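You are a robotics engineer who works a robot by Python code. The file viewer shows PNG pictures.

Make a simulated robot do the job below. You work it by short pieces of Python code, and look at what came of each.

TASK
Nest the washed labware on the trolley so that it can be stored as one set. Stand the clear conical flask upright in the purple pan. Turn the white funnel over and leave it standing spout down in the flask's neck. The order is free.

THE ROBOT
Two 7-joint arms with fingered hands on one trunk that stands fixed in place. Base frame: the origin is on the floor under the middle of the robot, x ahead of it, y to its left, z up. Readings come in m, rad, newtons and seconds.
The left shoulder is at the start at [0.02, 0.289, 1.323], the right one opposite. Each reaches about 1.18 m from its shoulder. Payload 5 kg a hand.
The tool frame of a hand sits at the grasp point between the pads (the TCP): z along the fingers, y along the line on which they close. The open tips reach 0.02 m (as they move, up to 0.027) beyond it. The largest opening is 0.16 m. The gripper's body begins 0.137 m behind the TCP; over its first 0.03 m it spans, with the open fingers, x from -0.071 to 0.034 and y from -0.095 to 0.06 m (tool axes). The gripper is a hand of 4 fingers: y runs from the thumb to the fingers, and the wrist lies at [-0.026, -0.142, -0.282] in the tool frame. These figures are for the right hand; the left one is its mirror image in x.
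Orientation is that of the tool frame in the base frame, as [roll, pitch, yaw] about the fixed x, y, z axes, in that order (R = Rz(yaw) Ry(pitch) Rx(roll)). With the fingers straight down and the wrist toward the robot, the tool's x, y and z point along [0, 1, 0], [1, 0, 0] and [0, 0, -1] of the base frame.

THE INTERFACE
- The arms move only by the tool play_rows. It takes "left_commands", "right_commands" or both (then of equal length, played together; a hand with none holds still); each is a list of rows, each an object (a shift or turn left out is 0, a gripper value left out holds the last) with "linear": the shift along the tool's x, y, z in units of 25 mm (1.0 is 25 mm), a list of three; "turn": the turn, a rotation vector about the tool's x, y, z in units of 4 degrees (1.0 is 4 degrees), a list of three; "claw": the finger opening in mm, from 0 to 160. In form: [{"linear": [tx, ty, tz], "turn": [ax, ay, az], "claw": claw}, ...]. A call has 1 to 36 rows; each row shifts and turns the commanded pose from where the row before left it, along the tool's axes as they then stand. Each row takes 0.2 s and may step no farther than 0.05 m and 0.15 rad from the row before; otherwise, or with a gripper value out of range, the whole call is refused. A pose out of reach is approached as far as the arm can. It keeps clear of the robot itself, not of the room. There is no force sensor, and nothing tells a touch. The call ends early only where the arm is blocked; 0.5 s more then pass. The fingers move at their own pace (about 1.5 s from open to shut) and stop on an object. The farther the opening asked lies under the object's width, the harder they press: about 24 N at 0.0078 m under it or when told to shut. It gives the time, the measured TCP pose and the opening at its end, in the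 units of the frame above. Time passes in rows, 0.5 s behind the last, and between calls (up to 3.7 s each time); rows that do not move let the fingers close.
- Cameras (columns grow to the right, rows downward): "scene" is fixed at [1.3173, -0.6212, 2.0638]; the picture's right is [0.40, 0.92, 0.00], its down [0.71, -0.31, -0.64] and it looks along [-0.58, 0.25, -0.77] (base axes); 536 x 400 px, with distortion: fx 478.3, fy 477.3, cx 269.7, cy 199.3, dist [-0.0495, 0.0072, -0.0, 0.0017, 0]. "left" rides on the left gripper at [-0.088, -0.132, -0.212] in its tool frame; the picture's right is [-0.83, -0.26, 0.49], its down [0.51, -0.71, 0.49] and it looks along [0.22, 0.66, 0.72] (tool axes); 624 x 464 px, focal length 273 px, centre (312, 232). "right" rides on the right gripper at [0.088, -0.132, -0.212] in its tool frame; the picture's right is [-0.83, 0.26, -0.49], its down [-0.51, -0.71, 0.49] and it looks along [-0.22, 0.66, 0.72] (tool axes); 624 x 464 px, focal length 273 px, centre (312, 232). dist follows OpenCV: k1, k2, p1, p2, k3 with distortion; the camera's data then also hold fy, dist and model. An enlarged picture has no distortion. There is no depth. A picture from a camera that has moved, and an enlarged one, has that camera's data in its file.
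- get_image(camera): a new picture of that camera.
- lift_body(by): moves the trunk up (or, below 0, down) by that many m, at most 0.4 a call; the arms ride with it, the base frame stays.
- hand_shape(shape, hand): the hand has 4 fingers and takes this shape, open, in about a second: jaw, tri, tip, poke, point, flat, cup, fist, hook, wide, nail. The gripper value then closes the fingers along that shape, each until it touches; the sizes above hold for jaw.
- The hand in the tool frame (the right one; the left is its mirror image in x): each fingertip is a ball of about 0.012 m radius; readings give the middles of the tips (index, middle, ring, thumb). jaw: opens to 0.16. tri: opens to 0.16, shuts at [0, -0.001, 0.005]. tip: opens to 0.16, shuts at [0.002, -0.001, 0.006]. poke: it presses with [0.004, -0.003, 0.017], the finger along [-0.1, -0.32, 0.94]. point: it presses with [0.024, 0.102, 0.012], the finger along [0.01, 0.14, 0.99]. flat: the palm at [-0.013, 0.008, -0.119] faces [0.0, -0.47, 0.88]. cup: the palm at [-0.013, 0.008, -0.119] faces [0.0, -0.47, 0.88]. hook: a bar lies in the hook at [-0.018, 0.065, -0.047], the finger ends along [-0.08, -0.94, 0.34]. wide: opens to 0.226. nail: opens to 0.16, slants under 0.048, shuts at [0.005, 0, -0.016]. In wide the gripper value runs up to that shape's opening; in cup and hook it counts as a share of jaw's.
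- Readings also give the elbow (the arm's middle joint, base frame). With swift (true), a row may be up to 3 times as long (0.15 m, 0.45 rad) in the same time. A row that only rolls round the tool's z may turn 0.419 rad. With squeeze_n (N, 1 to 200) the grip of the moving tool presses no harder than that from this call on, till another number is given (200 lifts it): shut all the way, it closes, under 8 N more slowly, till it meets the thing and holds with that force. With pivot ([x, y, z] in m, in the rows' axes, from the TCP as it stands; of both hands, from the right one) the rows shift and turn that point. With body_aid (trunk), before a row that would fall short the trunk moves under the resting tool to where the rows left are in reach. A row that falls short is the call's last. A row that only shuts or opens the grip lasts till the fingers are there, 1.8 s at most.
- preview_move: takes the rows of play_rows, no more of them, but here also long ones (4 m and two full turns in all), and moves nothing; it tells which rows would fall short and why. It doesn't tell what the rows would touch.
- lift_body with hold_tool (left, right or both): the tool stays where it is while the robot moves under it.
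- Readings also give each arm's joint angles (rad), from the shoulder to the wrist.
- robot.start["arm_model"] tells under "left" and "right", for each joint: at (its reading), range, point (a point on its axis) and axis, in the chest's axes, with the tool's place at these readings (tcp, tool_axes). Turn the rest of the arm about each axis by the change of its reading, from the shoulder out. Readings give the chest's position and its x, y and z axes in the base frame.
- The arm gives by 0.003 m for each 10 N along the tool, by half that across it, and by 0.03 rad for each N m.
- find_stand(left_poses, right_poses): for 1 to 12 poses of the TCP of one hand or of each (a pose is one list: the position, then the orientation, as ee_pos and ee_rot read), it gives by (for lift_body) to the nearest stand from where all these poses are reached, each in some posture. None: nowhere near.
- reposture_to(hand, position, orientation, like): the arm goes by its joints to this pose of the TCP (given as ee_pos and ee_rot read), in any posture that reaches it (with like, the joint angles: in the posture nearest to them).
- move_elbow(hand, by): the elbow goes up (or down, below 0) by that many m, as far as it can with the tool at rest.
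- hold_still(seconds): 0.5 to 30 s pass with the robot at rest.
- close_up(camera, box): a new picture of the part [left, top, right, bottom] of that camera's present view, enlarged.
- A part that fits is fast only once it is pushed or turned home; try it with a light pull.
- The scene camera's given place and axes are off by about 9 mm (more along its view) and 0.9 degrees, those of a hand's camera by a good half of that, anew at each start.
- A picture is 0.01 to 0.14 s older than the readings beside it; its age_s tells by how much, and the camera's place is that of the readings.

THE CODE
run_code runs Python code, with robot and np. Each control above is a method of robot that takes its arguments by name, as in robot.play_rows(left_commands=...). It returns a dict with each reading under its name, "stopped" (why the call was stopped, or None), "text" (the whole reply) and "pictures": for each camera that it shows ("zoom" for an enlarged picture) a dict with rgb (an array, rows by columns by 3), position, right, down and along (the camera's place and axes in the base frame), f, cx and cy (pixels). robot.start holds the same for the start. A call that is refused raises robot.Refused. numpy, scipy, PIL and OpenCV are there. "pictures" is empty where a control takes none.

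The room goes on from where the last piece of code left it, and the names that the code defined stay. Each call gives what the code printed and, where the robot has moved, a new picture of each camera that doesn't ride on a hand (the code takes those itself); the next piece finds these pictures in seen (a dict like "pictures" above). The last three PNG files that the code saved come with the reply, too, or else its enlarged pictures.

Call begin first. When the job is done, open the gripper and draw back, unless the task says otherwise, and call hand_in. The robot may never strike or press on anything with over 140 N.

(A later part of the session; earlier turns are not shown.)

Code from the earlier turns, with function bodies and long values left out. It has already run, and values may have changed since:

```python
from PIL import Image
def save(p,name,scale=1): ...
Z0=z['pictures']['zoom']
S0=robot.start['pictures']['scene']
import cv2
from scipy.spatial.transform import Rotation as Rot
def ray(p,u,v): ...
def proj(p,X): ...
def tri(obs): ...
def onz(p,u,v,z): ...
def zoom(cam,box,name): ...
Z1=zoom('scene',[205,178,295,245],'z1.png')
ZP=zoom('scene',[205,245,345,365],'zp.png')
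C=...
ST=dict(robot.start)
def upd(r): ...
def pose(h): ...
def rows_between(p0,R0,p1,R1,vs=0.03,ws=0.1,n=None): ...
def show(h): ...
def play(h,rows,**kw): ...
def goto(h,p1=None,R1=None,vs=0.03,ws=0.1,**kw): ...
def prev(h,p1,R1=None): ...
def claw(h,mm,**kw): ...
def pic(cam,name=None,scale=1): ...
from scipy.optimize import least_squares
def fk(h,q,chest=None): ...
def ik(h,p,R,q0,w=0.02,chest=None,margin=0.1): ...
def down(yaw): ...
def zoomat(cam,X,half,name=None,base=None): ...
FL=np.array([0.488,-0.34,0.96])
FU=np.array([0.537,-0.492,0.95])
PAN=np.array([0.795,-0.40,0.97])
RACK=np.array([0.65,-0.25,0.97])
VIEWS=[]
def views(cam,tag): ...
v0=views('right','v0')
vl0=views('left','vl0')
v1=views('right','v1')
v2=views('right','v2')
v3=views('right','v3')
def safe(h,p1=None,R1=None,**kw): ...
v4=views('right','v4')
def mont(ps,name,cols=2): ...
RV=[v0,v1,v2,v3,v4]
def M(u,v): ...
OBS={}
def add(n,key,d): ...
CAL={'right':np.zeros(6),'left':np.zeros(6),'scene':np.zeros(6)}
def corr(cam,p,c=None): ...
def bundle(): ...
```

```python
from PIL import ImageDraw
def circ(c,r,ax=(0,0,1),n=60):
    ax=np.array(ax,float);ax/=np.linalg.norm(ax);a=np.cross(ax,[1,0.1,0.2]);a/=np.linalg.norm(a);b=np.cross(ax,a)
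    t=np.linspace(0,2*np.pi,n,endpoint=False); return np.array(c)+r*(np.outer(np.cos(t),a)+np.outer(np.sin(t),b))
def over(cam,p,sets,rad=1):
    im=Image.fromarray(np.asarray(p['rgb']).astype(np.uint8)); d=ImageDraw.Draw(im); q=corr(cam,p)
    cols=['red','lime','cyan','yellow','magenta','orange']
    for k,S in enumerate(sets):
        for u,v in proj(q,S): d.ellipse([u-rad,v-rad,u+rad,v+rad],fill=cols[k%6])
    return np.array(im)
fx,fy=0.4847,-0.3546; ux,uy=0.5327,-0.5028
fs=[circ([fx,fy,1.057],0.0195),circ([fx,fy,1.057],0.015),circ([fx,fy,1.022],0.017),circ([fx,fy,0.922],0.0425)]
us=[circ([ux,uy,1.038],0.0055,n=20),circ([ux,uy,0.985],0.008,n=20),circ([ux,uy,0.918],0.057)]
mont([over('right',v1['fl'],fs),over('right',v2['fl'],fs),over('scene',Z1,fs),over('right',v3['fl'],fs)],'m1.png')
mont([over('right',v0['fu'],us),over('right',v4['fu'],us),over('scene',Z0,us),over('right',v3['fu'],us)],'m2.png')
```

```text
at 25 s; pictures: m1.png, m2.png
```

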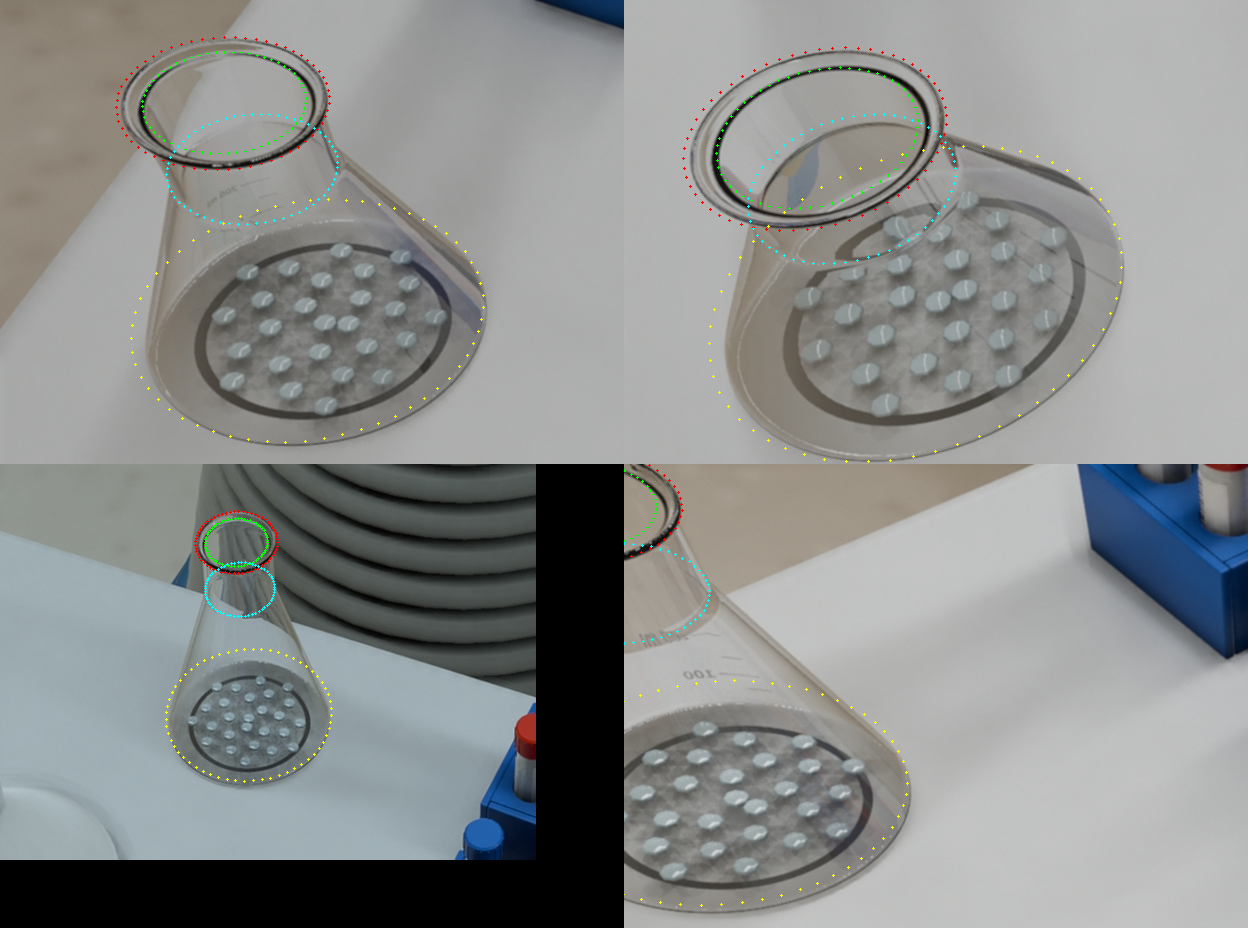

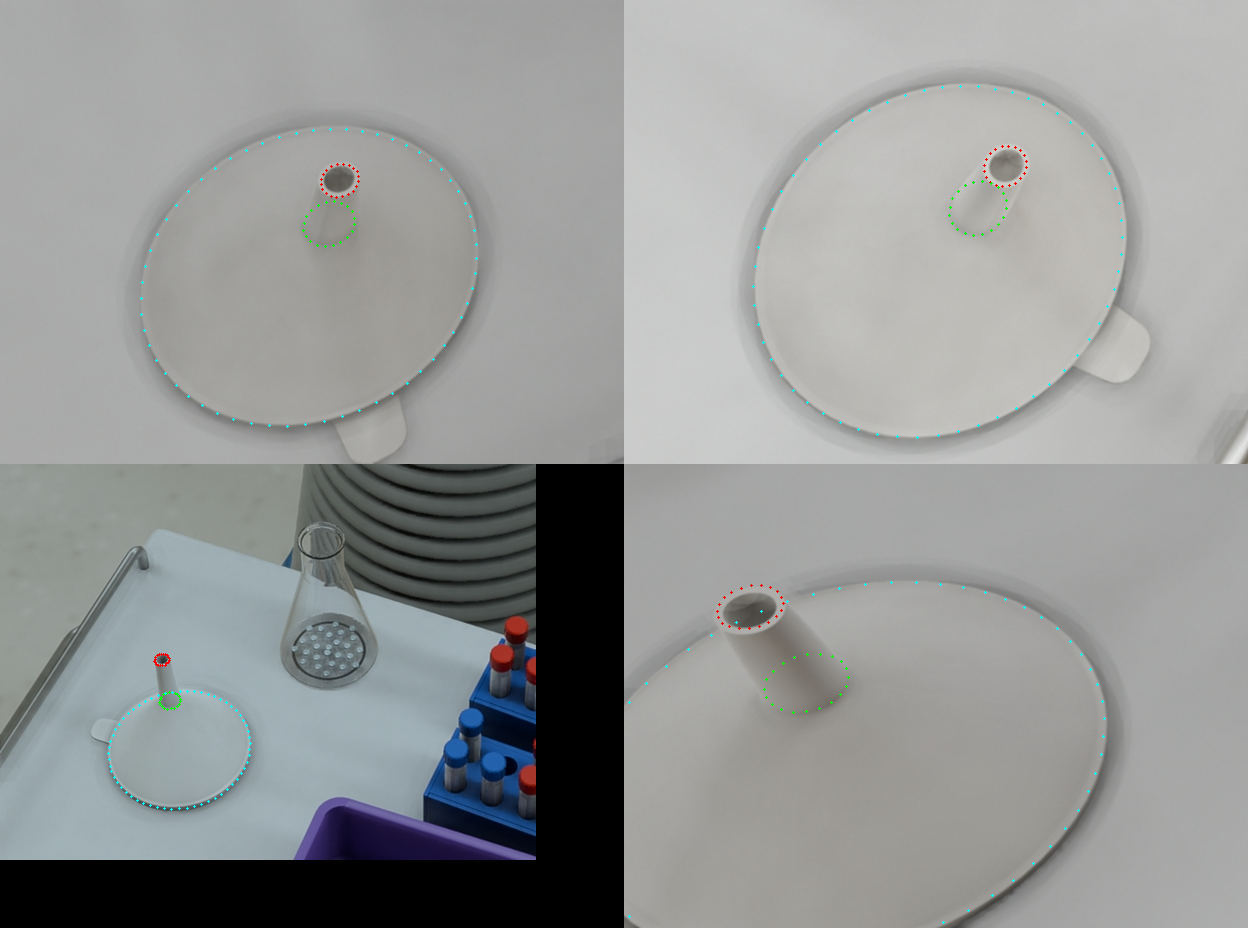

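```python
def P6(p,R): return list(map(float,p))+list(map(float,Rot.from_matrix(R).as_euler('xyz')))
def fs_(h,p,R):
    r=robot.find_stand(**{h+'_poses':[P6(p,R)]}); return r['text']
for yaw in(0,20,40):
    print('L funnel',yaw,fs_('left',[0.533,-0.503,1.01],down(yaw)))
for yaw in(20,40):
    print('L pan',yaw,fs_('left',[0.78,-0.39,1.11],down(yaw)))
for yaw in(0,30,60):
    print('L flaskplace',yaw,fs_('left',[0.5,-0.38,1.01],down(yaw)))
def up(yaw): # fingers up, tool y heading = yaw (deg)
    return Rot.from_euler('z',np.radians(yaw-90)).as_matrix()
for yaw in(0,-45,-90):
    print('L up',yaw,fs_('left',[0.6,-0.1,1.25],up(yaw)))
```

```text
L funnel 0 by: None
L funnel 20 by: None
L funnel 40 by: None
L pan 20 by: None
L pan 40 by: None
L flaskplace 0 by: 0.0
L flaskplace 30 by: 0.0
L flaskplace 60 by: 0.0
L up 0 by: -0.1
L up -45 by: 0.0
L up -90 by: -0.1
at 25 s; pictures: scene
```

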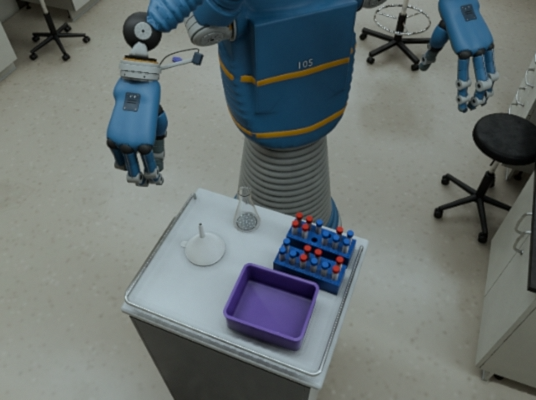

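```python
Sc=corr('scene',S0)
print([onz(Sc,u,v,0.914) for u,v in[(198,188),(368,240),(320,388),(122,310)]])
safe('right',[0.52,-0.48,1.27],down(110))
safe('right',[0.485,-0.355,1.22],down(150)); show('right')
claw('right',115)
a=zoomat('scene',pose('right')[0]+[-0.02,-0.02,0.07],65,'a.png')
tips=lambda h:(pose(h)[0]+np.array(ST[h+'_fingertips'])@pose(h)[1].T)
Image.fromarray(over('scene',a,[tips('right')],2)).resize((1072,800),Image.LANCZOS).save('a.png')
b=pic('right'); Image.fromarray(over('right',b,[tips('right')]+fs,1)).save('b.png')
```

```text
[array([ 0.2942, -0.4497,  0.914 ]), array([ 0.688 , -0.0513,  0.914 ]), array([ 1.017 , -0.3753,  0.914 ]), array([ 0.6279, -0.7684,  0.914 ])]
right err [-0.001  -0.0024  0.0005] [-0.0167  0.213   0.0653]
right err [0.0012 0.0023 0.0001] [ 0.1206 -0.2024 -0.2286]
right pos [ 0.4862 -0.3527  1.2201] rot [3.138, 0.002, 2.614] w 0.0123 q [2.829, -0.129, -0.621, 2.096, -2.094, 1.19, 0.929] elbow [0.1843, -0.2541, 1.7403] t 29.2
right w 0.1129 [[0.0147, 0.0698, 0.0056], [-0.0147, 0.0689, 0.0051], [-0.045, -0.0115, -0.0868], [0.0003, -0.0709, 0.0038]]
at 31 s; pictures: scene, a.png, b.png
```

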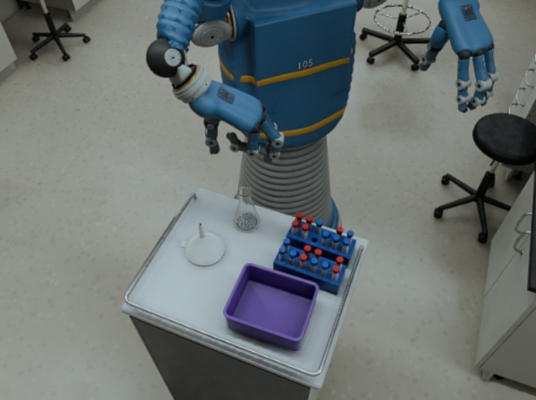

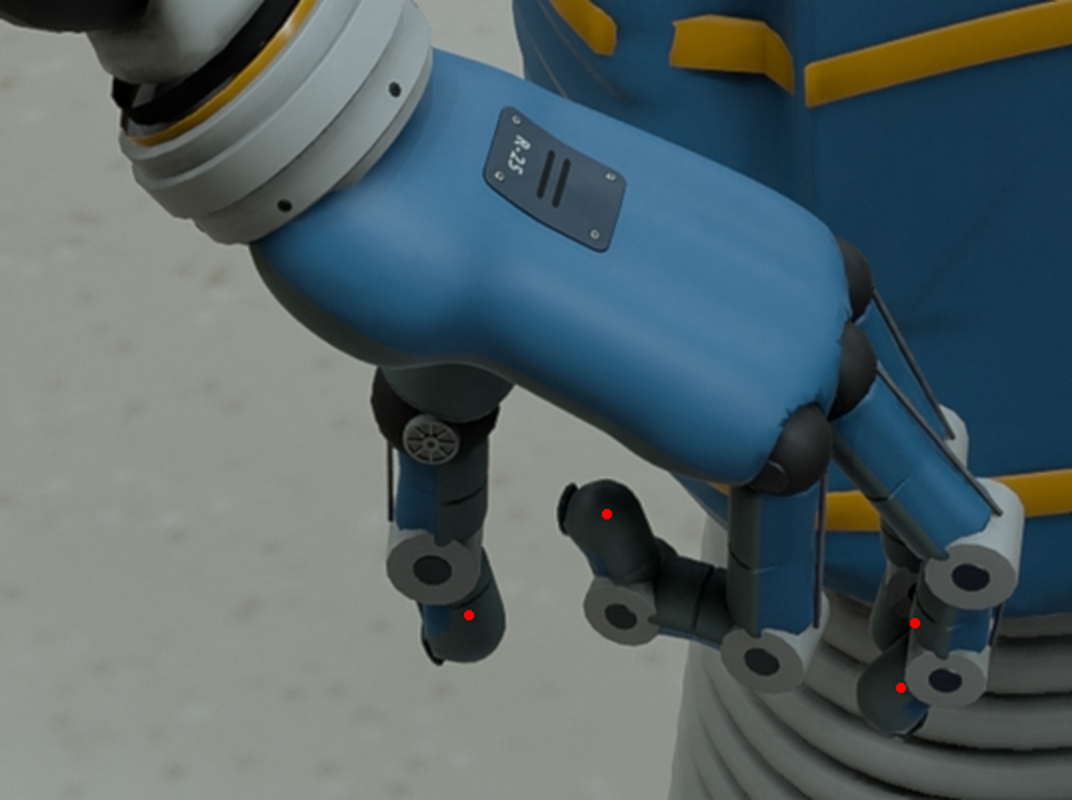

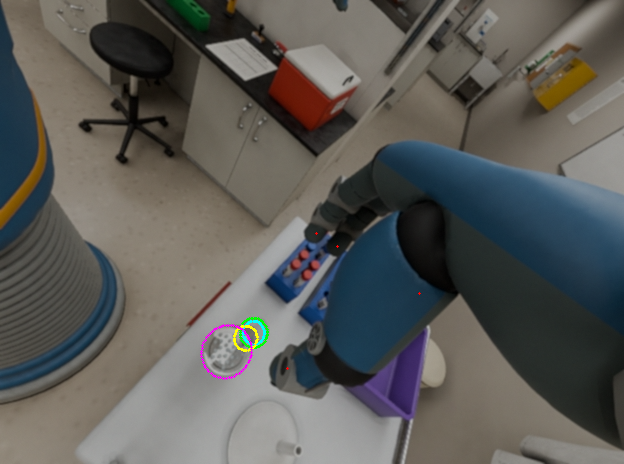

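```python
claw('right',75)
Rg=down(140); pg=np.array([0.485,-0.3548,1.046])-0.0012*Rg[:,1]
safe('right',pg+[0,0,0.06],Rg)
safe('right',pg,Rg,vs=0.012)
if np.linalg.norm(pose('right')[0]-pg)>0.0012: goto('right',pg,Rg)
show('right')
def look(h,X,sets=[],hs=45,hh=100):
    a=zoomat('scene',X,hs); b=zoomat(h,X,hh)
    mont([over('scene',a,[tips(h)]+sets,1),over(h,b,[tips(h)]+sets,1)],'a.png'); return a,b
look('right',pg-[0,0,0.03],[fs[0]])
```

```text
right w 0.0749 [[0.0147, 0.0494, 0.0063], [-0.0163, 0.0501, 0.0061], [-0.045, -0.0115, -0.0868], [-0.0001, -0.0505, 0.005]]
right err [ 0.0004 -0.001  -0.0005] [-0.2831  0.1607  0.5464]
right err [-0.0008  0.0001  0.0019] [0.4154 0.175  0.0302]
right err [ 0.0009 -0.0004 -0.0009] [ 0.1419 -0.4184 -0.0257]
right pos [ 0.4851 -0.3561  1.0451] rot [3.135, 0.004, 2.443] w 0.0749 q [2.602, 0.042, -0.513, 2.262, -1.709, 0.862, 0.557] elbow [0.2756, -0.3254, 1.6913] t 36.0
at 36 s; pictures: scene, a.png
```

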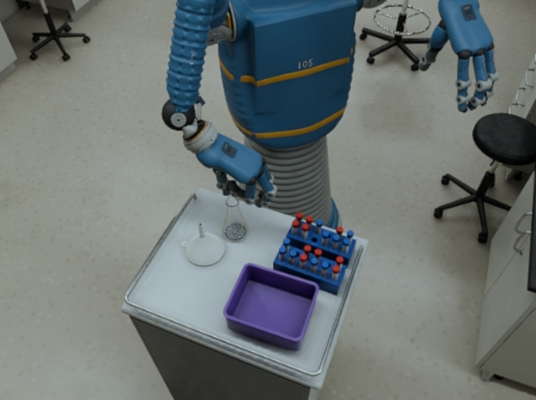

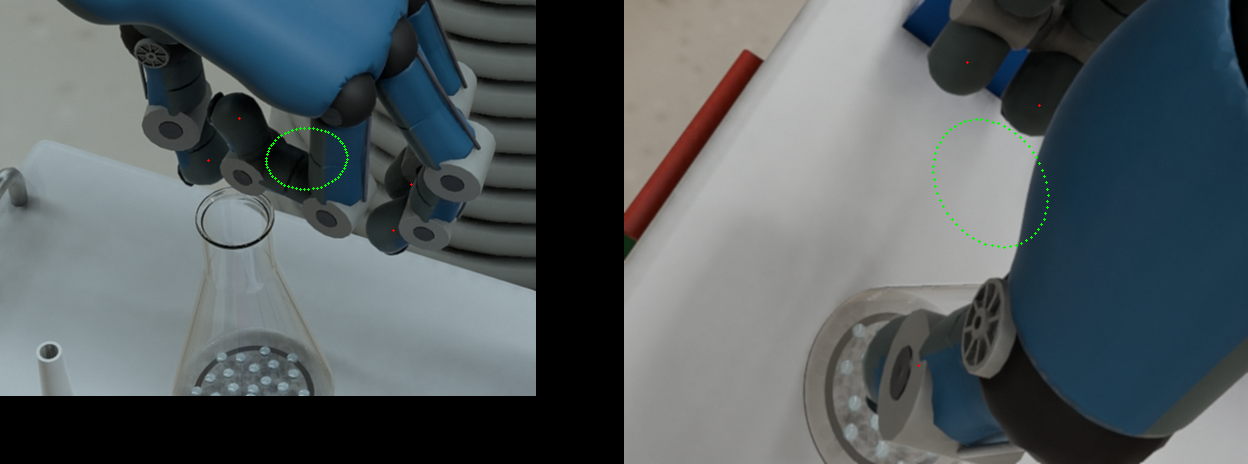

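```python
print(ST['chest position'],ST['trunk travel left (down, up)'])
s=pic('scene')
a=zoom('scene',[190,180,280,247],'a.png')
b=pic('right','b.png')
l=pic('left','l.png')
print(onz(corr('scene',s),235,231,0.916))
```

```text
[0.0077, -0.0008, 1.3228] [-0.325, 0.365]
[ 0.5037 -0.3999  0.916 ]
at 36 s; pictures: a.png, b.png, l.png
```

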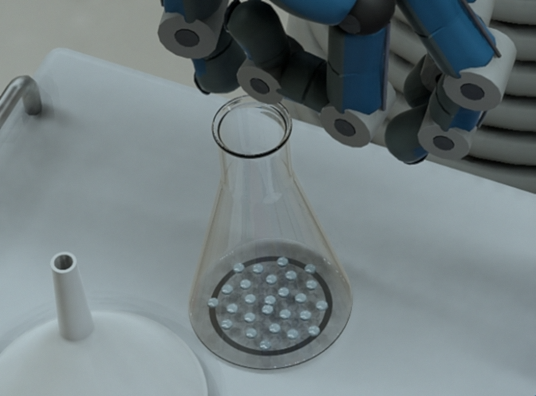

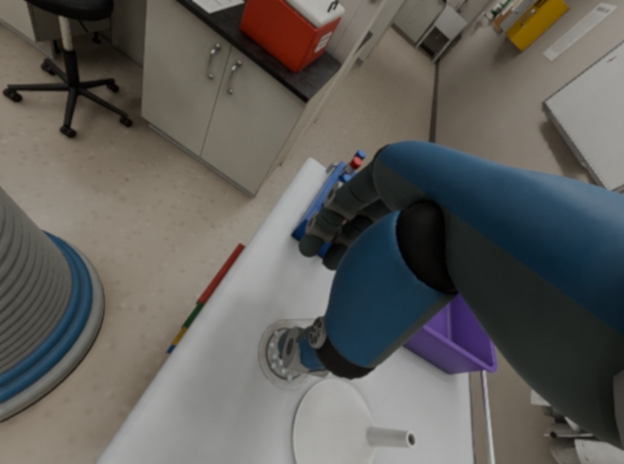

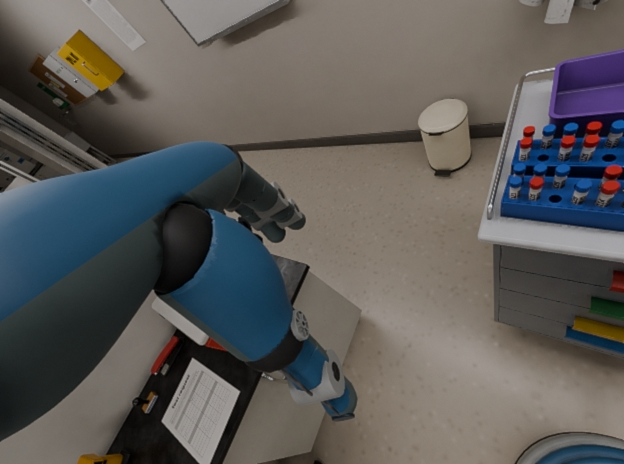

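```python
A=corr('scene',a)
print(onz(A,252,127,1.057),onz(A,269,311,0.916),onz(A,63,262,1.038))
safe('right',pose('right')[0]+[0,0,0.06],vs=0.01)
p=pose('right')[0]
safe('right',[0.49,-0.42,1.14],down(130),vs=0.012)
show('right')
a,b=look('right',np.array([0.505,-0.398,1.02]),[],hh=70)
```

```text
[ 0.506  -0.3994  1.057 ] [ 0.5099 -0.4018  0.916 ] [ 0.532  -0.5027  1.038 ]
right err [0.0025 0.0008 0.    ] [-0.0807 -0.007  -0.0003]
right err [-0.002  -0.0003  0.0006] [-0.0659 -0.0997  0.0615]
right pos [ 0.488  -0.4203  1.1406] rot [3.141, 0.002, 2.27] w 0.0749 q [2.74, -0.026, -0.693, 2.204, -1.88, 0.96, 0.866] elbow [0.2202, -0.2966, 1.7251] t 40.2
at 40 s; pictures: scene, a.png
```

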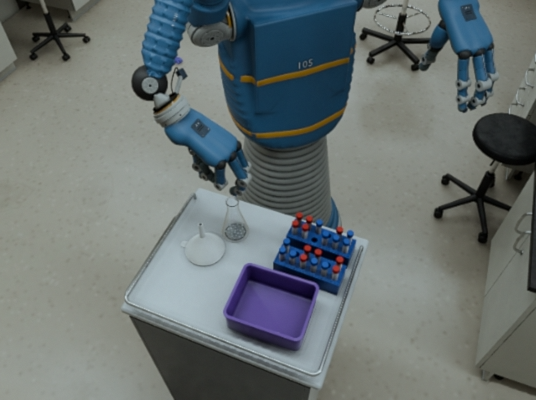

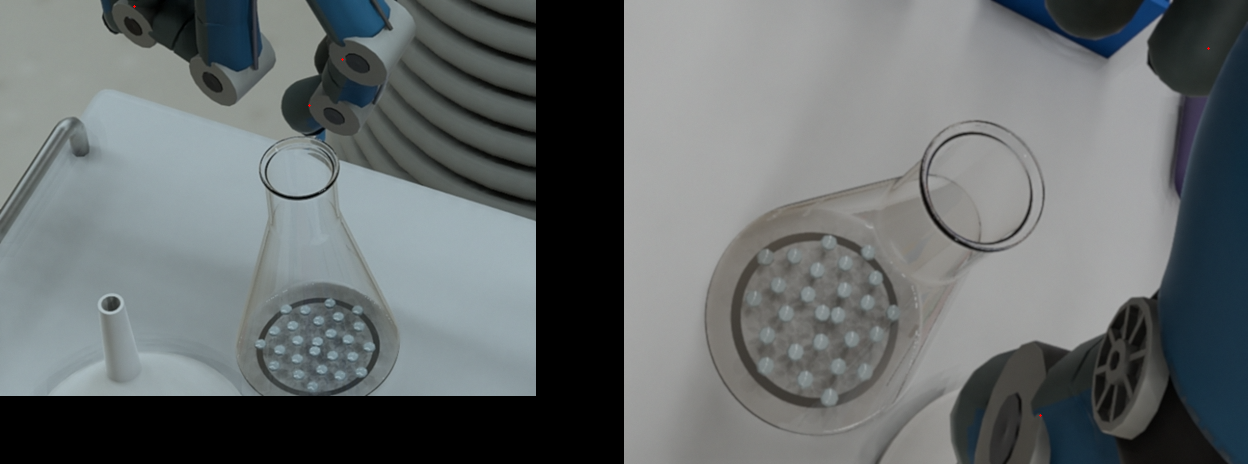

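```python
print(tri([(corr('scene',a),299.5,168),(corr('right',b),982-624,186)]))
print(tri([(corr('scene',a),315,351),(corr('right',b),823-624,313)]))
F=np.array([0.506,-0.3995])
Rg=down(130); pg=np.r_[F,1.046]-0.0012*Rg[:,1]
safe('right',pg+[0,0,0.07],Rg,vs=0.008)
safe('right',pg+[0,0,0.035],Rg,vs=0.008)
show('right')
a,b=look('right',np.r_[F,1.04],[circ([*F,1.057],0.0195)],hh=80)
```

```text
(array([ 0.5063, -0.399 ,  1.0577]), [0.0004, 0.0004])
(array([ 0.508 , -0.4002,  0.9147]), [0.0016, 0.0016])
right err [-0.0025  0.002   0.0006] [-0.1549  0.3631 -0.0528]
right err [ 0.0007 -0.0008 -0.0001] [-0.1693  0.2015  0.0614]
right pos [ 0.5058 -0.4011  1.0809] rot [-3.137, 0.0, 2.27] w 0.0749 q [2.635, 0.017, -0.604, 2.211, -1.735, 0.88, 0.745] elbow [0.2644, -0.3146, 1.7025] t 43.1
at 43 s; pictures: scene, a.png
```

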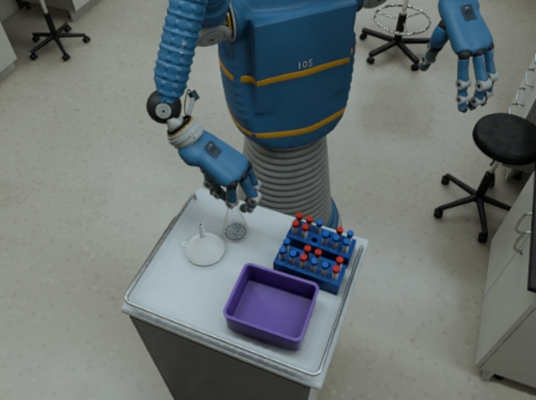

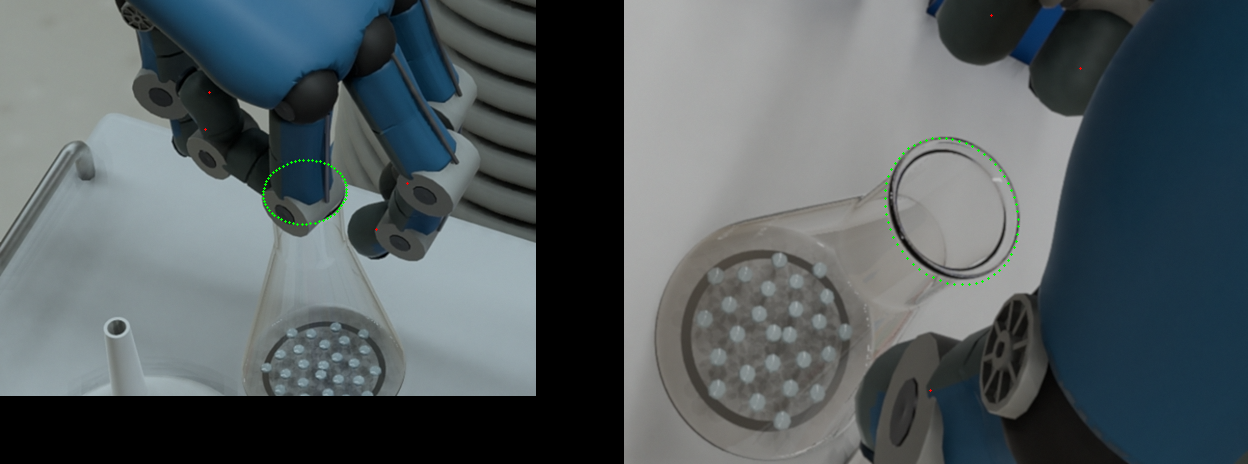

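```python
F=np.array([0.5066,-0.399]); pg=np.r_[F,1.046]-0.0012*Rg[:,1]
safe('right',pg,Rg,vs=0.007)
show('right')
a,b=look('right',np.r_[F,1.04],[circ([*F,1.057],0.0195)],hh=80)
```

```text
right err [0.0021 0.0003 0.0008] [ 0.1689 -0.2017 -0.1105]
right pos [ 0.5078 -0.3995  1.0468] rot [3.137, 0.0, 2.267] w 0.0749 q [2.587, 0.073, -0.569, 2.22, -1.651, 0.838, 0.635] elbow [0.2801, -0.3382, 1.6878] t 44.4
at 44 s; pictures: scene, a.png
```

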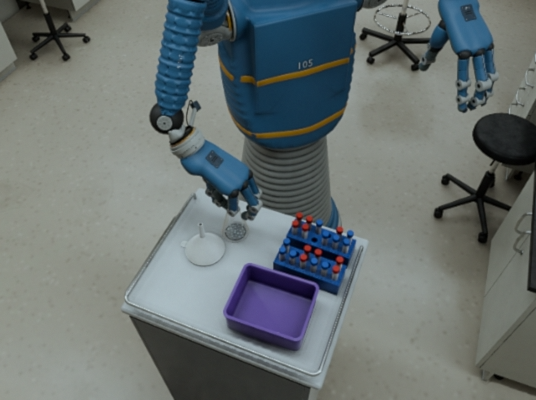

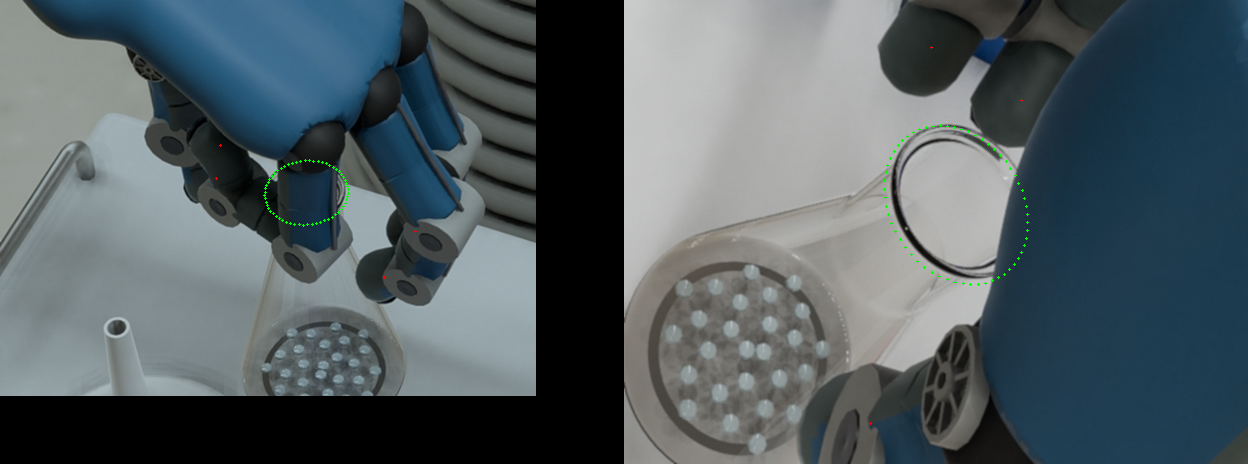

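```python
goto('right',pg,Rg)
claw('right',48,squeeze_n=12)
play('right',[{'claw':c} for c in(44,40,36,32,28,24,20)]+[{'claw':0}],squeeze_n=12)
print(ST['right_width'],ST['right_fingertips']); show('right')
a,b=look('right',np.r_[F,1.04],[circ([*F,1.057],0.0195)],hh=80)
```

```text
right err [-0.0006 -0.0003 -0.0018] [ 0.155  -0.363   0.0045]
right w 0.0493 [[0.0147, 0.0358, 0.0063], [-0.0166, 0.0369, 0.0069], [-0.045, -0.0115, -0.0868], [-0.0005, -0.0379, 0.0037]]
0.0307 [[0.0147, 0.0261, 0.0061], [-0.0146, 0.0282, 0.0052], [-0.045, -0.007, -0.1018], [0.0004, -0.0246, 0.0031]]
right pos [ 0.5043 -0.399   1.0437] rot [3.136, 0.002, 2.268] w 0.0307 q [2.587, 0.077, -0.571, 2.225, -1.648, 0.838, 0.625] elbow [0.2791, -0.3434, 1.6859] t 49.4
at 49 s; pictures: scene, a.png
```

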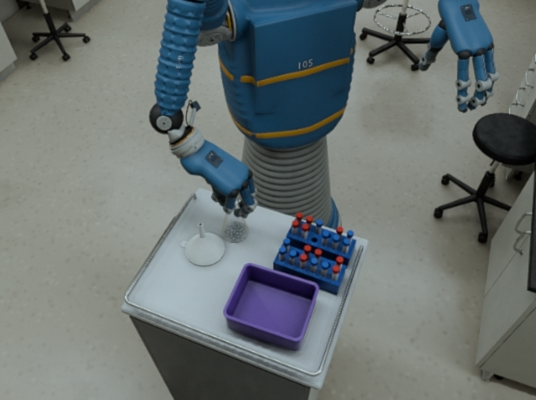

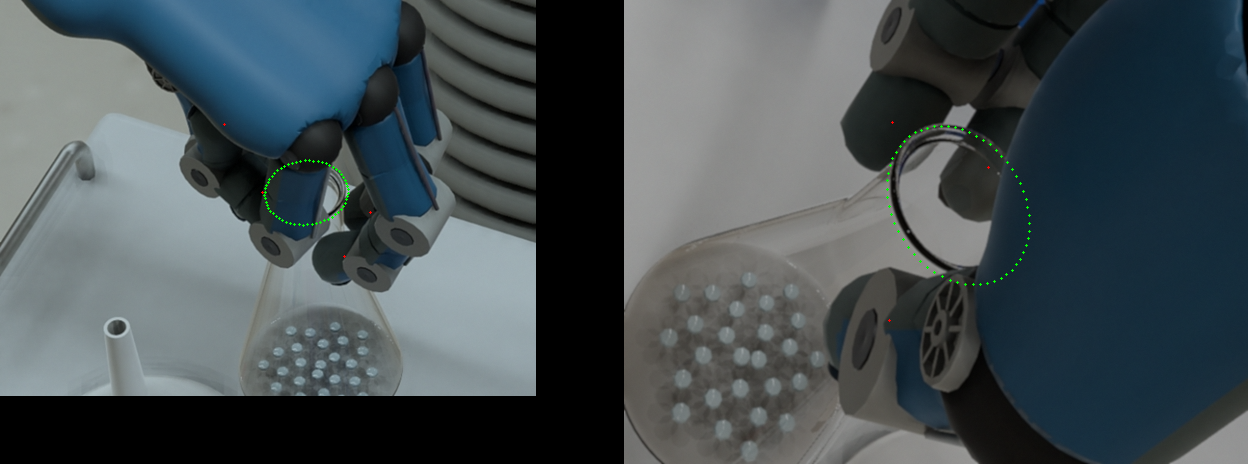

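```python
pG,RG=pose('right')
safe('right',pG+[0,0,0.02],vs=0.005)
print(ST['right_width'])
safe('right',pG+[0,0,0.14],vs=0.012)
show('right')
def flask_sets(top,ax):
    ax=np.array(ax); return [circ(top,0.0195,ax),circ(top-0.137*ax,0.0425,ax)]
p,R=pose('right')
topT=RG.T@(np.r_[F,1.057]-pG); axT=RG.T@np.array([0,0,1.])
a,b=look('right',p+[0,0,-0.07],flask_sets(p+R@topT,R@axT),hh=100)
```

```text
right err [ 0.0006 -0.0001  0.0012] [ 0.0297 -0.1246  0.0576]
0.0304
right err [-0.0003  0.0006  0.0001] [-0.1037  0.2123  0.114 ]
right pos [ 0.504  -0.3984  1.1838] rot [3.138, 0.002, 2.271] w 0.0304 q [2.782, -0.105, -0.682, 2.164, -1.915, 1.016, 0.995] elbow [0.2008, -0.2654, 1.7337] t 53.5
at 54 s; pictures: scene, a.png
```

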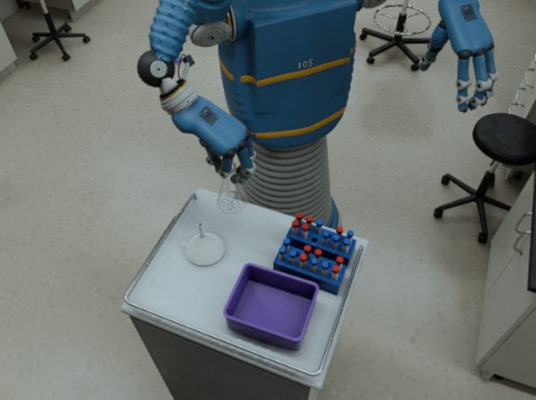

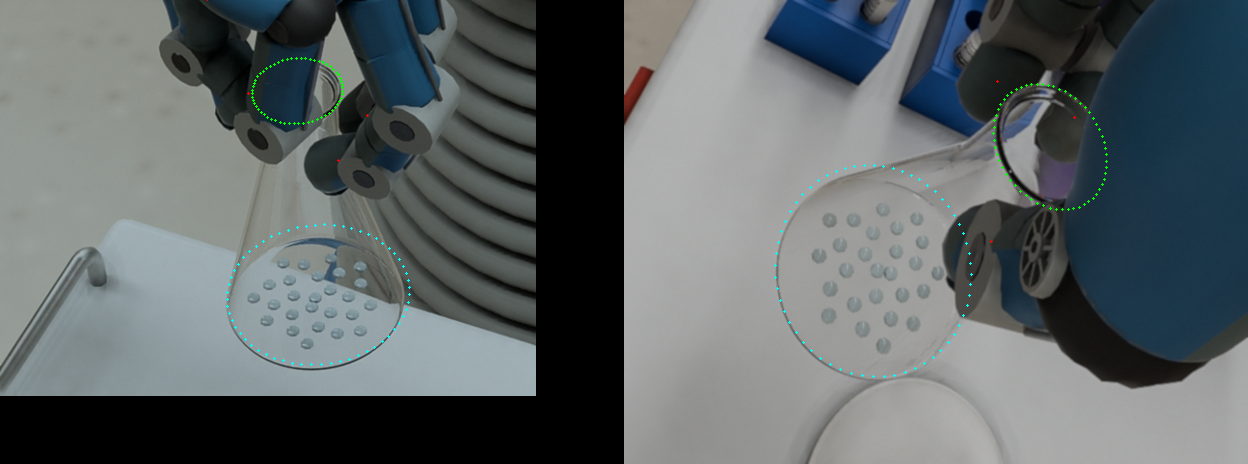

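```python
PC=np.array([0.794,-0.405]); Rp=down(115)
pp=np.r_[PC,1.184]-np.r_[(Rp@topT)[:2],0]
safe('right',pp,Rp,vs=0.015)
show('right')
p,R=pose('right')
panrim=np.array([[0.6697,-0.4232,0.9943],[0.8031,-0.2796,0.9942],[0.9184,-0.3871,0.9963],[0.7838,-0.5302,0.9928]])
a,b=look('right',p+[0,0,-0.15],flask_sets(p+R@topT,R@axT)+[panrim],hs=80,hh=120)
```

```text
right err [ 0.0015 -0.002   0.0009] [ 0.1939  0.1267 -0.523 ]
right pos [ 0.7932 -0.4064  1.1849] rot [-3.141, -0.004, 1.998] w 0.0304 q [2.356, -0.117, -0.649, 1.447, -1.836, 0.96, 1.639] elbow [0.3572, -0.257, 1.6202] t 58.3
at 58 s; pictures: scene, a.png
```

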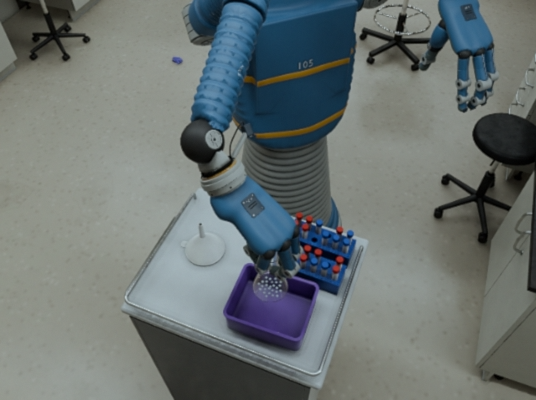

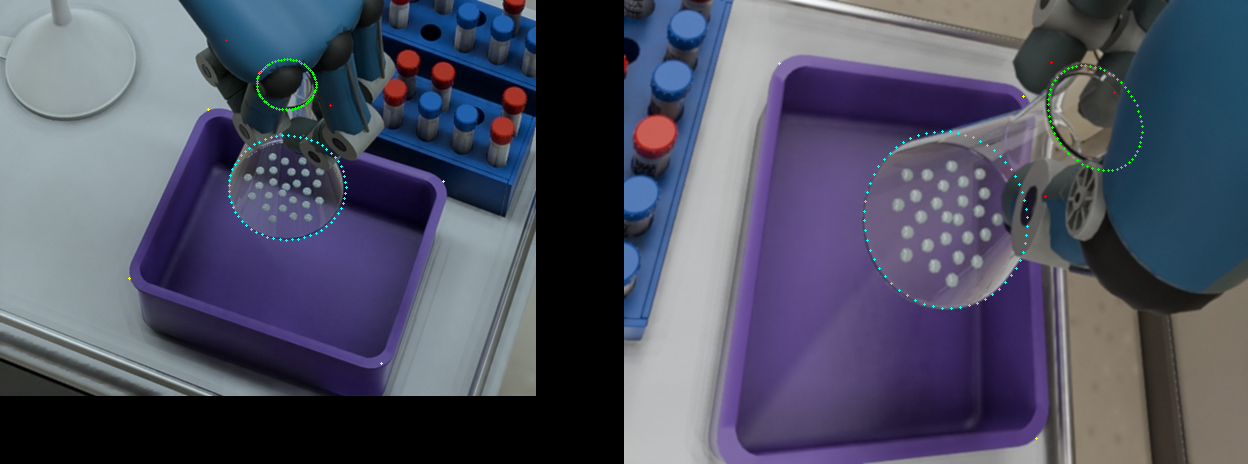

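```python
safe('right',np.r_[pp[:2],1.09],Rp,vs=0.01)
a,b=look('right',pose('right')[0]+[0,0,-0.09],[],hs=60,hh=100); a1,b1=a,b
safe('right',np.r_[pp[:2],1.056],Rp,vs=0.006)
show('right')
p,R=pose('right')
a,b=look('right',p+[0,0,-0.09],flask_sets(p+R@topT,R@axT)+[panrim],hs=60,hh=100)
```

```text
right err [ 0.0002 -0.0018 -0.0008] [ 0.0134  0.1069 -0.0073]
right err [0.0006 0.0013 0.0002] [-0.1724 -0.3078  0.1077]
right pos [ 0.7923 -0.4031  1.0562] rot [3.138, 0.005, 2.009] w 0.0293 q [2.239, -0.058, -0.536, 1.517, -1.681, 0.801, 1.398] elbow [0.3884, -0.28, 1.5758] t 62.3
at 62 s; pictures: scene, a.png
```

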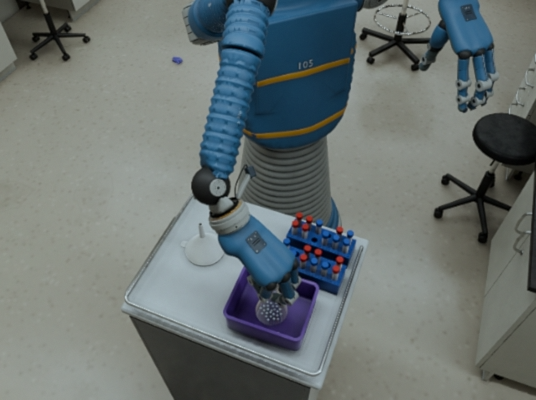

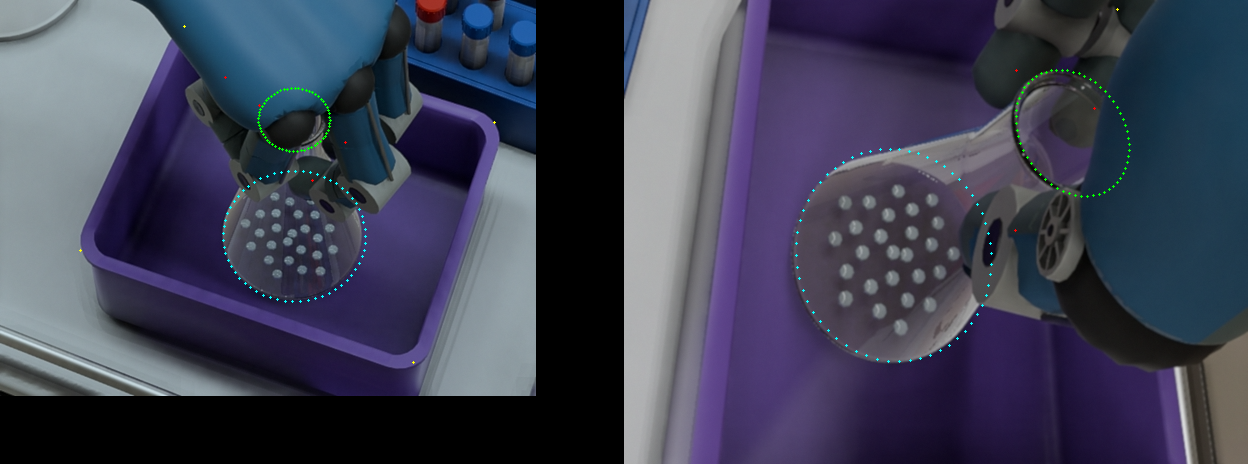

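```python
def gray(p): return cv2.cvtColor(np.asarray(p['rgb']).astype(np.uint8),cv2.COLOR_RGB2GRAY).astype(np.float32)
def shift(p0,p1,box):
    x0,y0,x1,y1=box; T=gray(p0)[y0:y1,x0:x1]; r=cv2.matchTemplate(gray(p1),T,cv2.TM_CCOEFF_NORMED); _,m,_,(x,y)=cv2.minMaxLoc(r)
    def sub(a,b,c): return 0.5*(a-c)/(a-2*b+c)
    return (round(x+sub(*r[y,x-1:x+2])-x0,2),round(y+sub(*r[y-1:y+2,x])-y0,2),round(m,2))
sb=[227,275,317,342]
s0=robot.close_up(camera='scene',box=sb)['pictures']['zoom']; seq=[s0]
for z in(1.053,1.050,1.047):
    goto('right',np.r_[pose('right')[0][:2],z],None,vs=0.002)
    s1=robot.close_up(camera='scene',box=sb)['pictures']['zoom']; seq.append(s1)
    print(pose('right')[0],shift(s0,s1,(205,185,315,270)),ST['right_width'])
mont(seq,'a.png')
```

```text
right err [-0.0004 -0.0007  0.0005] [0. 0. 0.]
[ 0.7919 -0.4038  1.0535] (np.float32(-1.61), np.float32(3.81), 0.98) 0.0293
right err [-0.0014  0.0005 -0.0005] [-0.1246  0.1315 -0.1728]
[ 0.7905 -0.4033  1.0495] (np.float32(-1.66), np.float32(6.79), 0.98) 0.0293
right err [ 0.0014 -0.0008  0.0023] [ 0.1004 -0.0796  0.1725]
[ 0.7919 -0.4041  1.0493] (np.float32(-1.25), np.float32(7.89), 0.98) 0.0293
at 64 s; pictures: scene, a.png
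```

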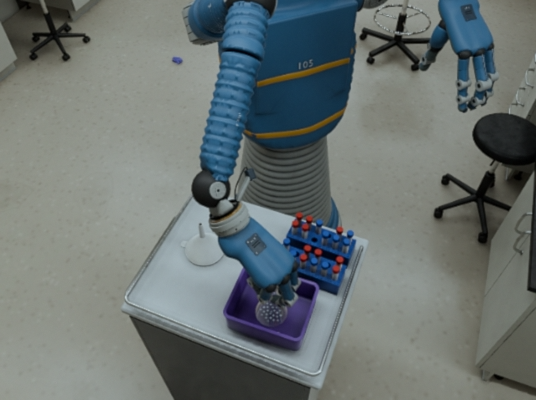

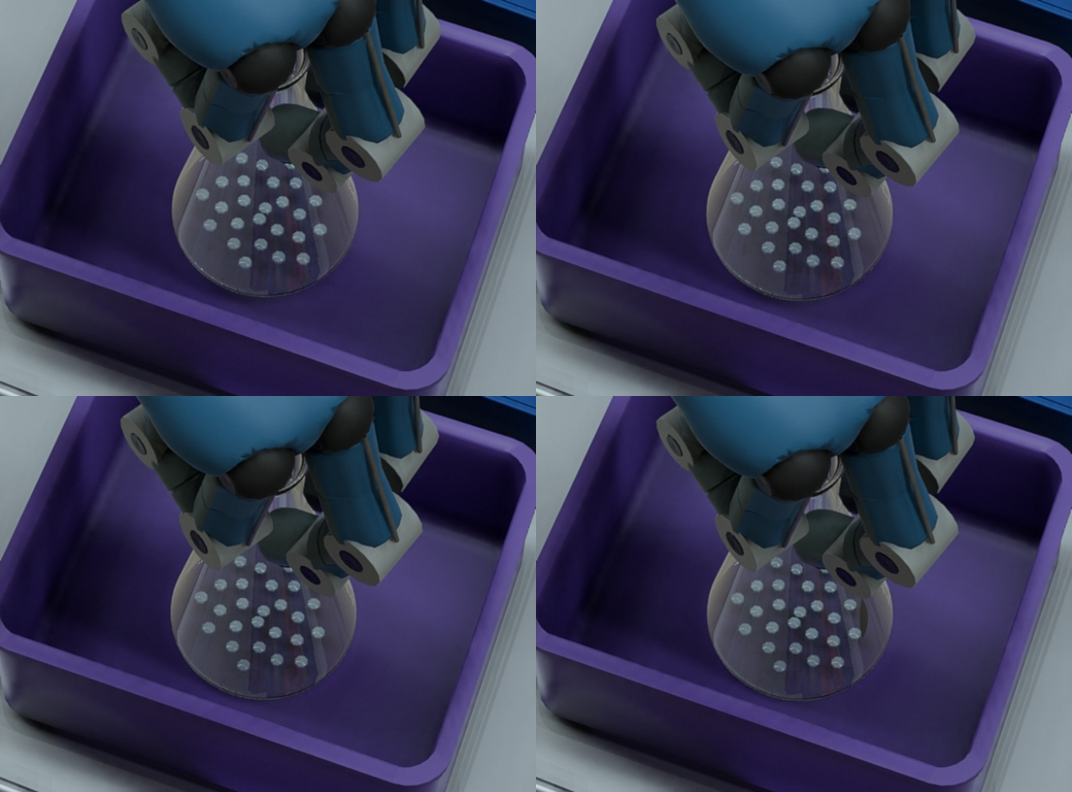

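```python
def rel(h,d,n=1,**kw):
    p,R=pose(h); return play(h,[{'linear':(R.T@np.array(d,float)/n/0.025).tolist()}]*n,**kw)
seq=[]
for k in range(2):
    rel('right',[0,0,-0.0012])
    s1=robot.close_up(camera='scene',box=sb)['pictures']['zoom']; seq.append(s1)
    print(pose('right')[0],shift(s0,s1,(205,185,315,270)),ST['right_width'])
mont(seq,'a.png')
```

```text
[ 0.7918 -0.4039  1.049 ] (np.float32(-0.95), np.float32(8.04), 0.98) 0.0293
[ 0.7918 -0.4039  1.049 ] (np.float32(-0.37), np.float32(7.68), 0.96) 0.0289
at 65 s; pictures: scene, a.png
```

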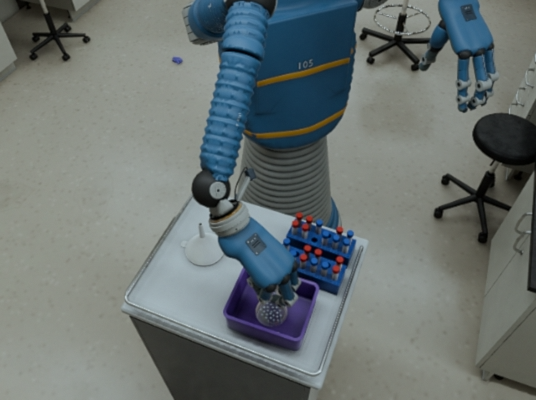

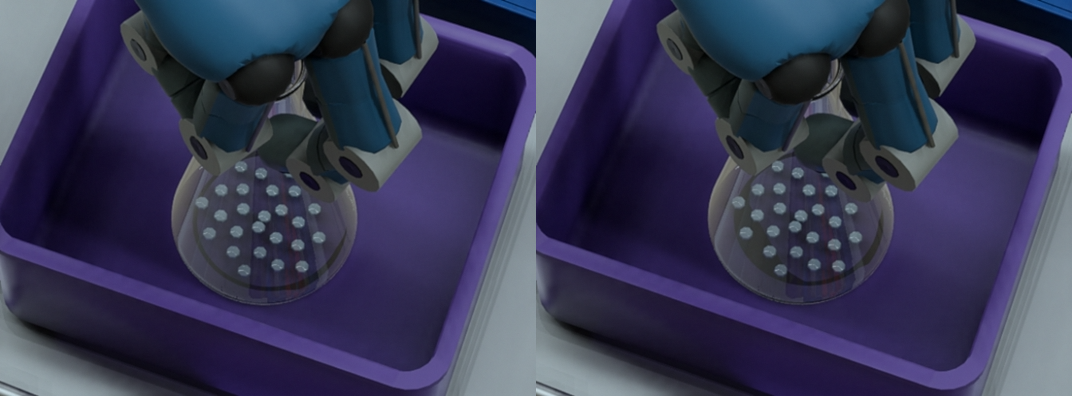

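```python
play('right',[{'claw':c} for c in(34,38,42,48,56,66,76)]+[{}]*2)
print(ST['right_width'])
s1=robot.close_up(camera='scene',box=sb)['pictures']['zoom']; print(shift(s0,s1,(205,185,315,270)))
rel('right',[0,0,0.06],8)
rel('right',[0,0,0.05],4)
show('right')
a,b=look('right',np.r_[PC,1.0],[],hs=60,hh=80); FB=b
```

```text
0.0738
(np.float32(-0.3), np.float32(7.75), 0.96)
right pos [ 0.7912 -0.403   1.1541] rot [3.139, 0.008, 2.005] w 0.0738 q [2.34, -0.108, -0.616, 1.482, -1.799, 0.913, 1.569] elbow [0.3591, -0.2619, 1.6137] t 72.2
at 72 s; pictures: scene, a.png
```

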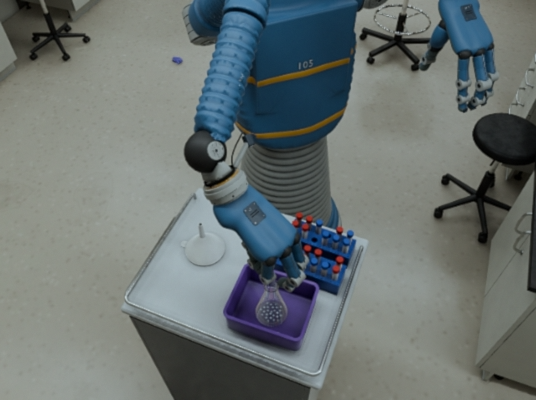

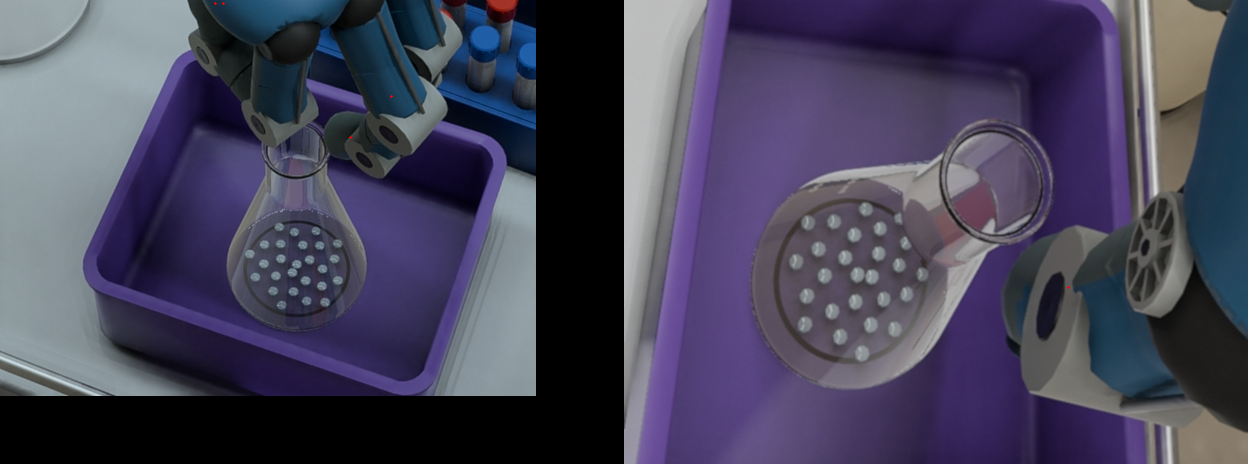

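```python
print(onz(corr('right',FB),996-624,182,1.061),onz(corr('scene',a),295,148,1.061))
U=np.array([0.5327,-0.5028]); Rg=down(120)
safe('right',[0.75,-0.43,1.19],Rg,vs=0.02)
safe('right',np.r_[U,1.16],Rg,vs=0.02)
claw('right',55)
pg=np.r_[U,1.004]-0.003*Rg[:,1]
safe('right',np.r_[pg[:2],1.075],Rg,vs=0.01)
show('right')
us=[circ([*U,1.038],0.006,n=20),circ([*U,0.985],0.008,n=20),circ([*U,0.918],0.0575)]
a,b=look('right',np.r_[U,1.0],us,hs=45,hh=90)
```

```text
[ 0.7932 -0.4047  1.061 ] [ 0.7918 -0.405   1.061 ]
right err [-0.0004 -0.002  -0.0003] [-0.1161 -0.0283  0.3784]
right err [-0.001  -0.0004  0.002 ] [ 0.3092 -0.1913  0.0915]
right w 0.0536 [[0.0166, 0.0388, 0.0061], [-0.0145, 0.039, 0.0055], [-0.0456, -0.0107, -0.0866], [0.0, -0.042, 0.0047]]
right err [-0.0002  0.0025 -0.0015] [ 0.1945  0.0065 -0.252 ]
right pos [ 0.5299 -0.5018  1.0735] rot [3.14, -0.003, 2.09] w 0.0536 q [2.588, 0.148, -0.707, 2.07, -1.761, 0.857, 0.838] elbow [0.2745, -0.3794, 1.6815] t 80.6
at 81 s; pictures: scene, a.png
```

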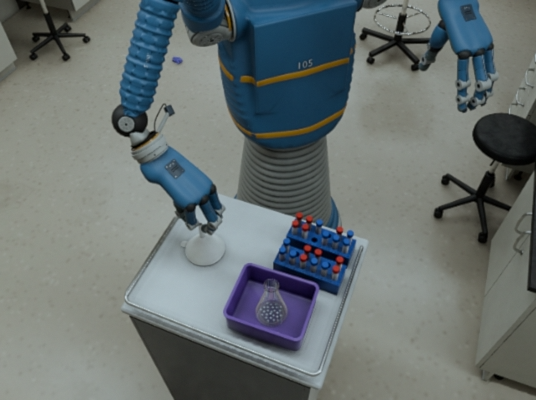

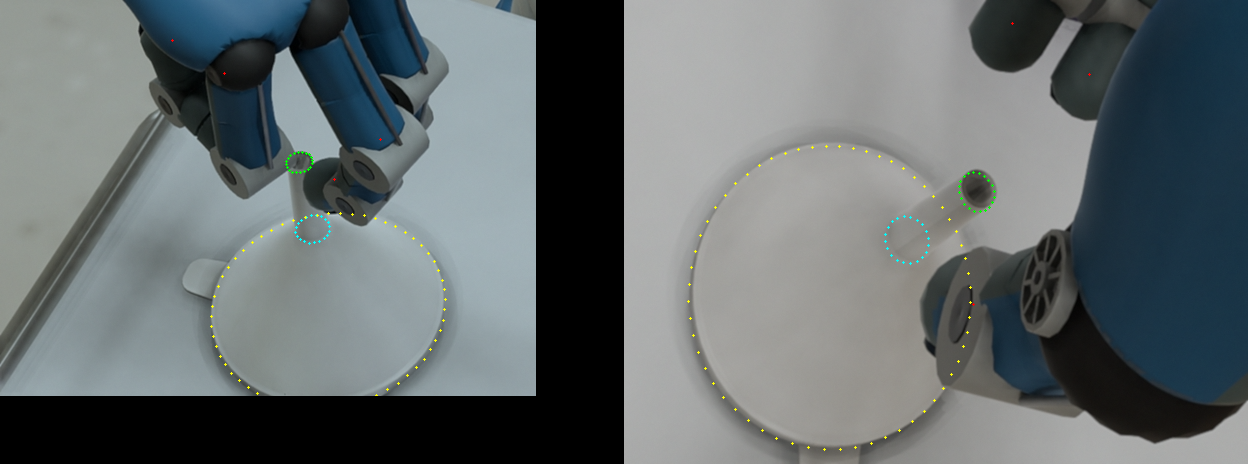

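```python
safe('right',pg+[0,0,0.001],Rg,vs=0.008)
claw('right',26)
show('right')
a,b=look('right',np.r_[U,1.0],us,hs=45,hh=70)
```

```text
right err [ 0.0019 -0.0017  0.0018] [ 0.2516 -0.0929 -0.2521]
right w 0.0269 [[0.0146, 0.0243, 0.0063], [-0.015, 0.0242, 0.0059], [-0.0452, -0.0108, -0.0881], [0.0006, -0.0248, 0.0041]]
right pos [ 0.5321 -0.5065  1.0065] rot [3.14, -0.003, 2.09] w 0.0269 q [2.491, 0.243, -0.644, 2.063, -1.641, 0.796, 0.675] elbow [0.3021, -0.4178, 1.6473] t 84.3
at 84 s; pictures: scene, a.png
```

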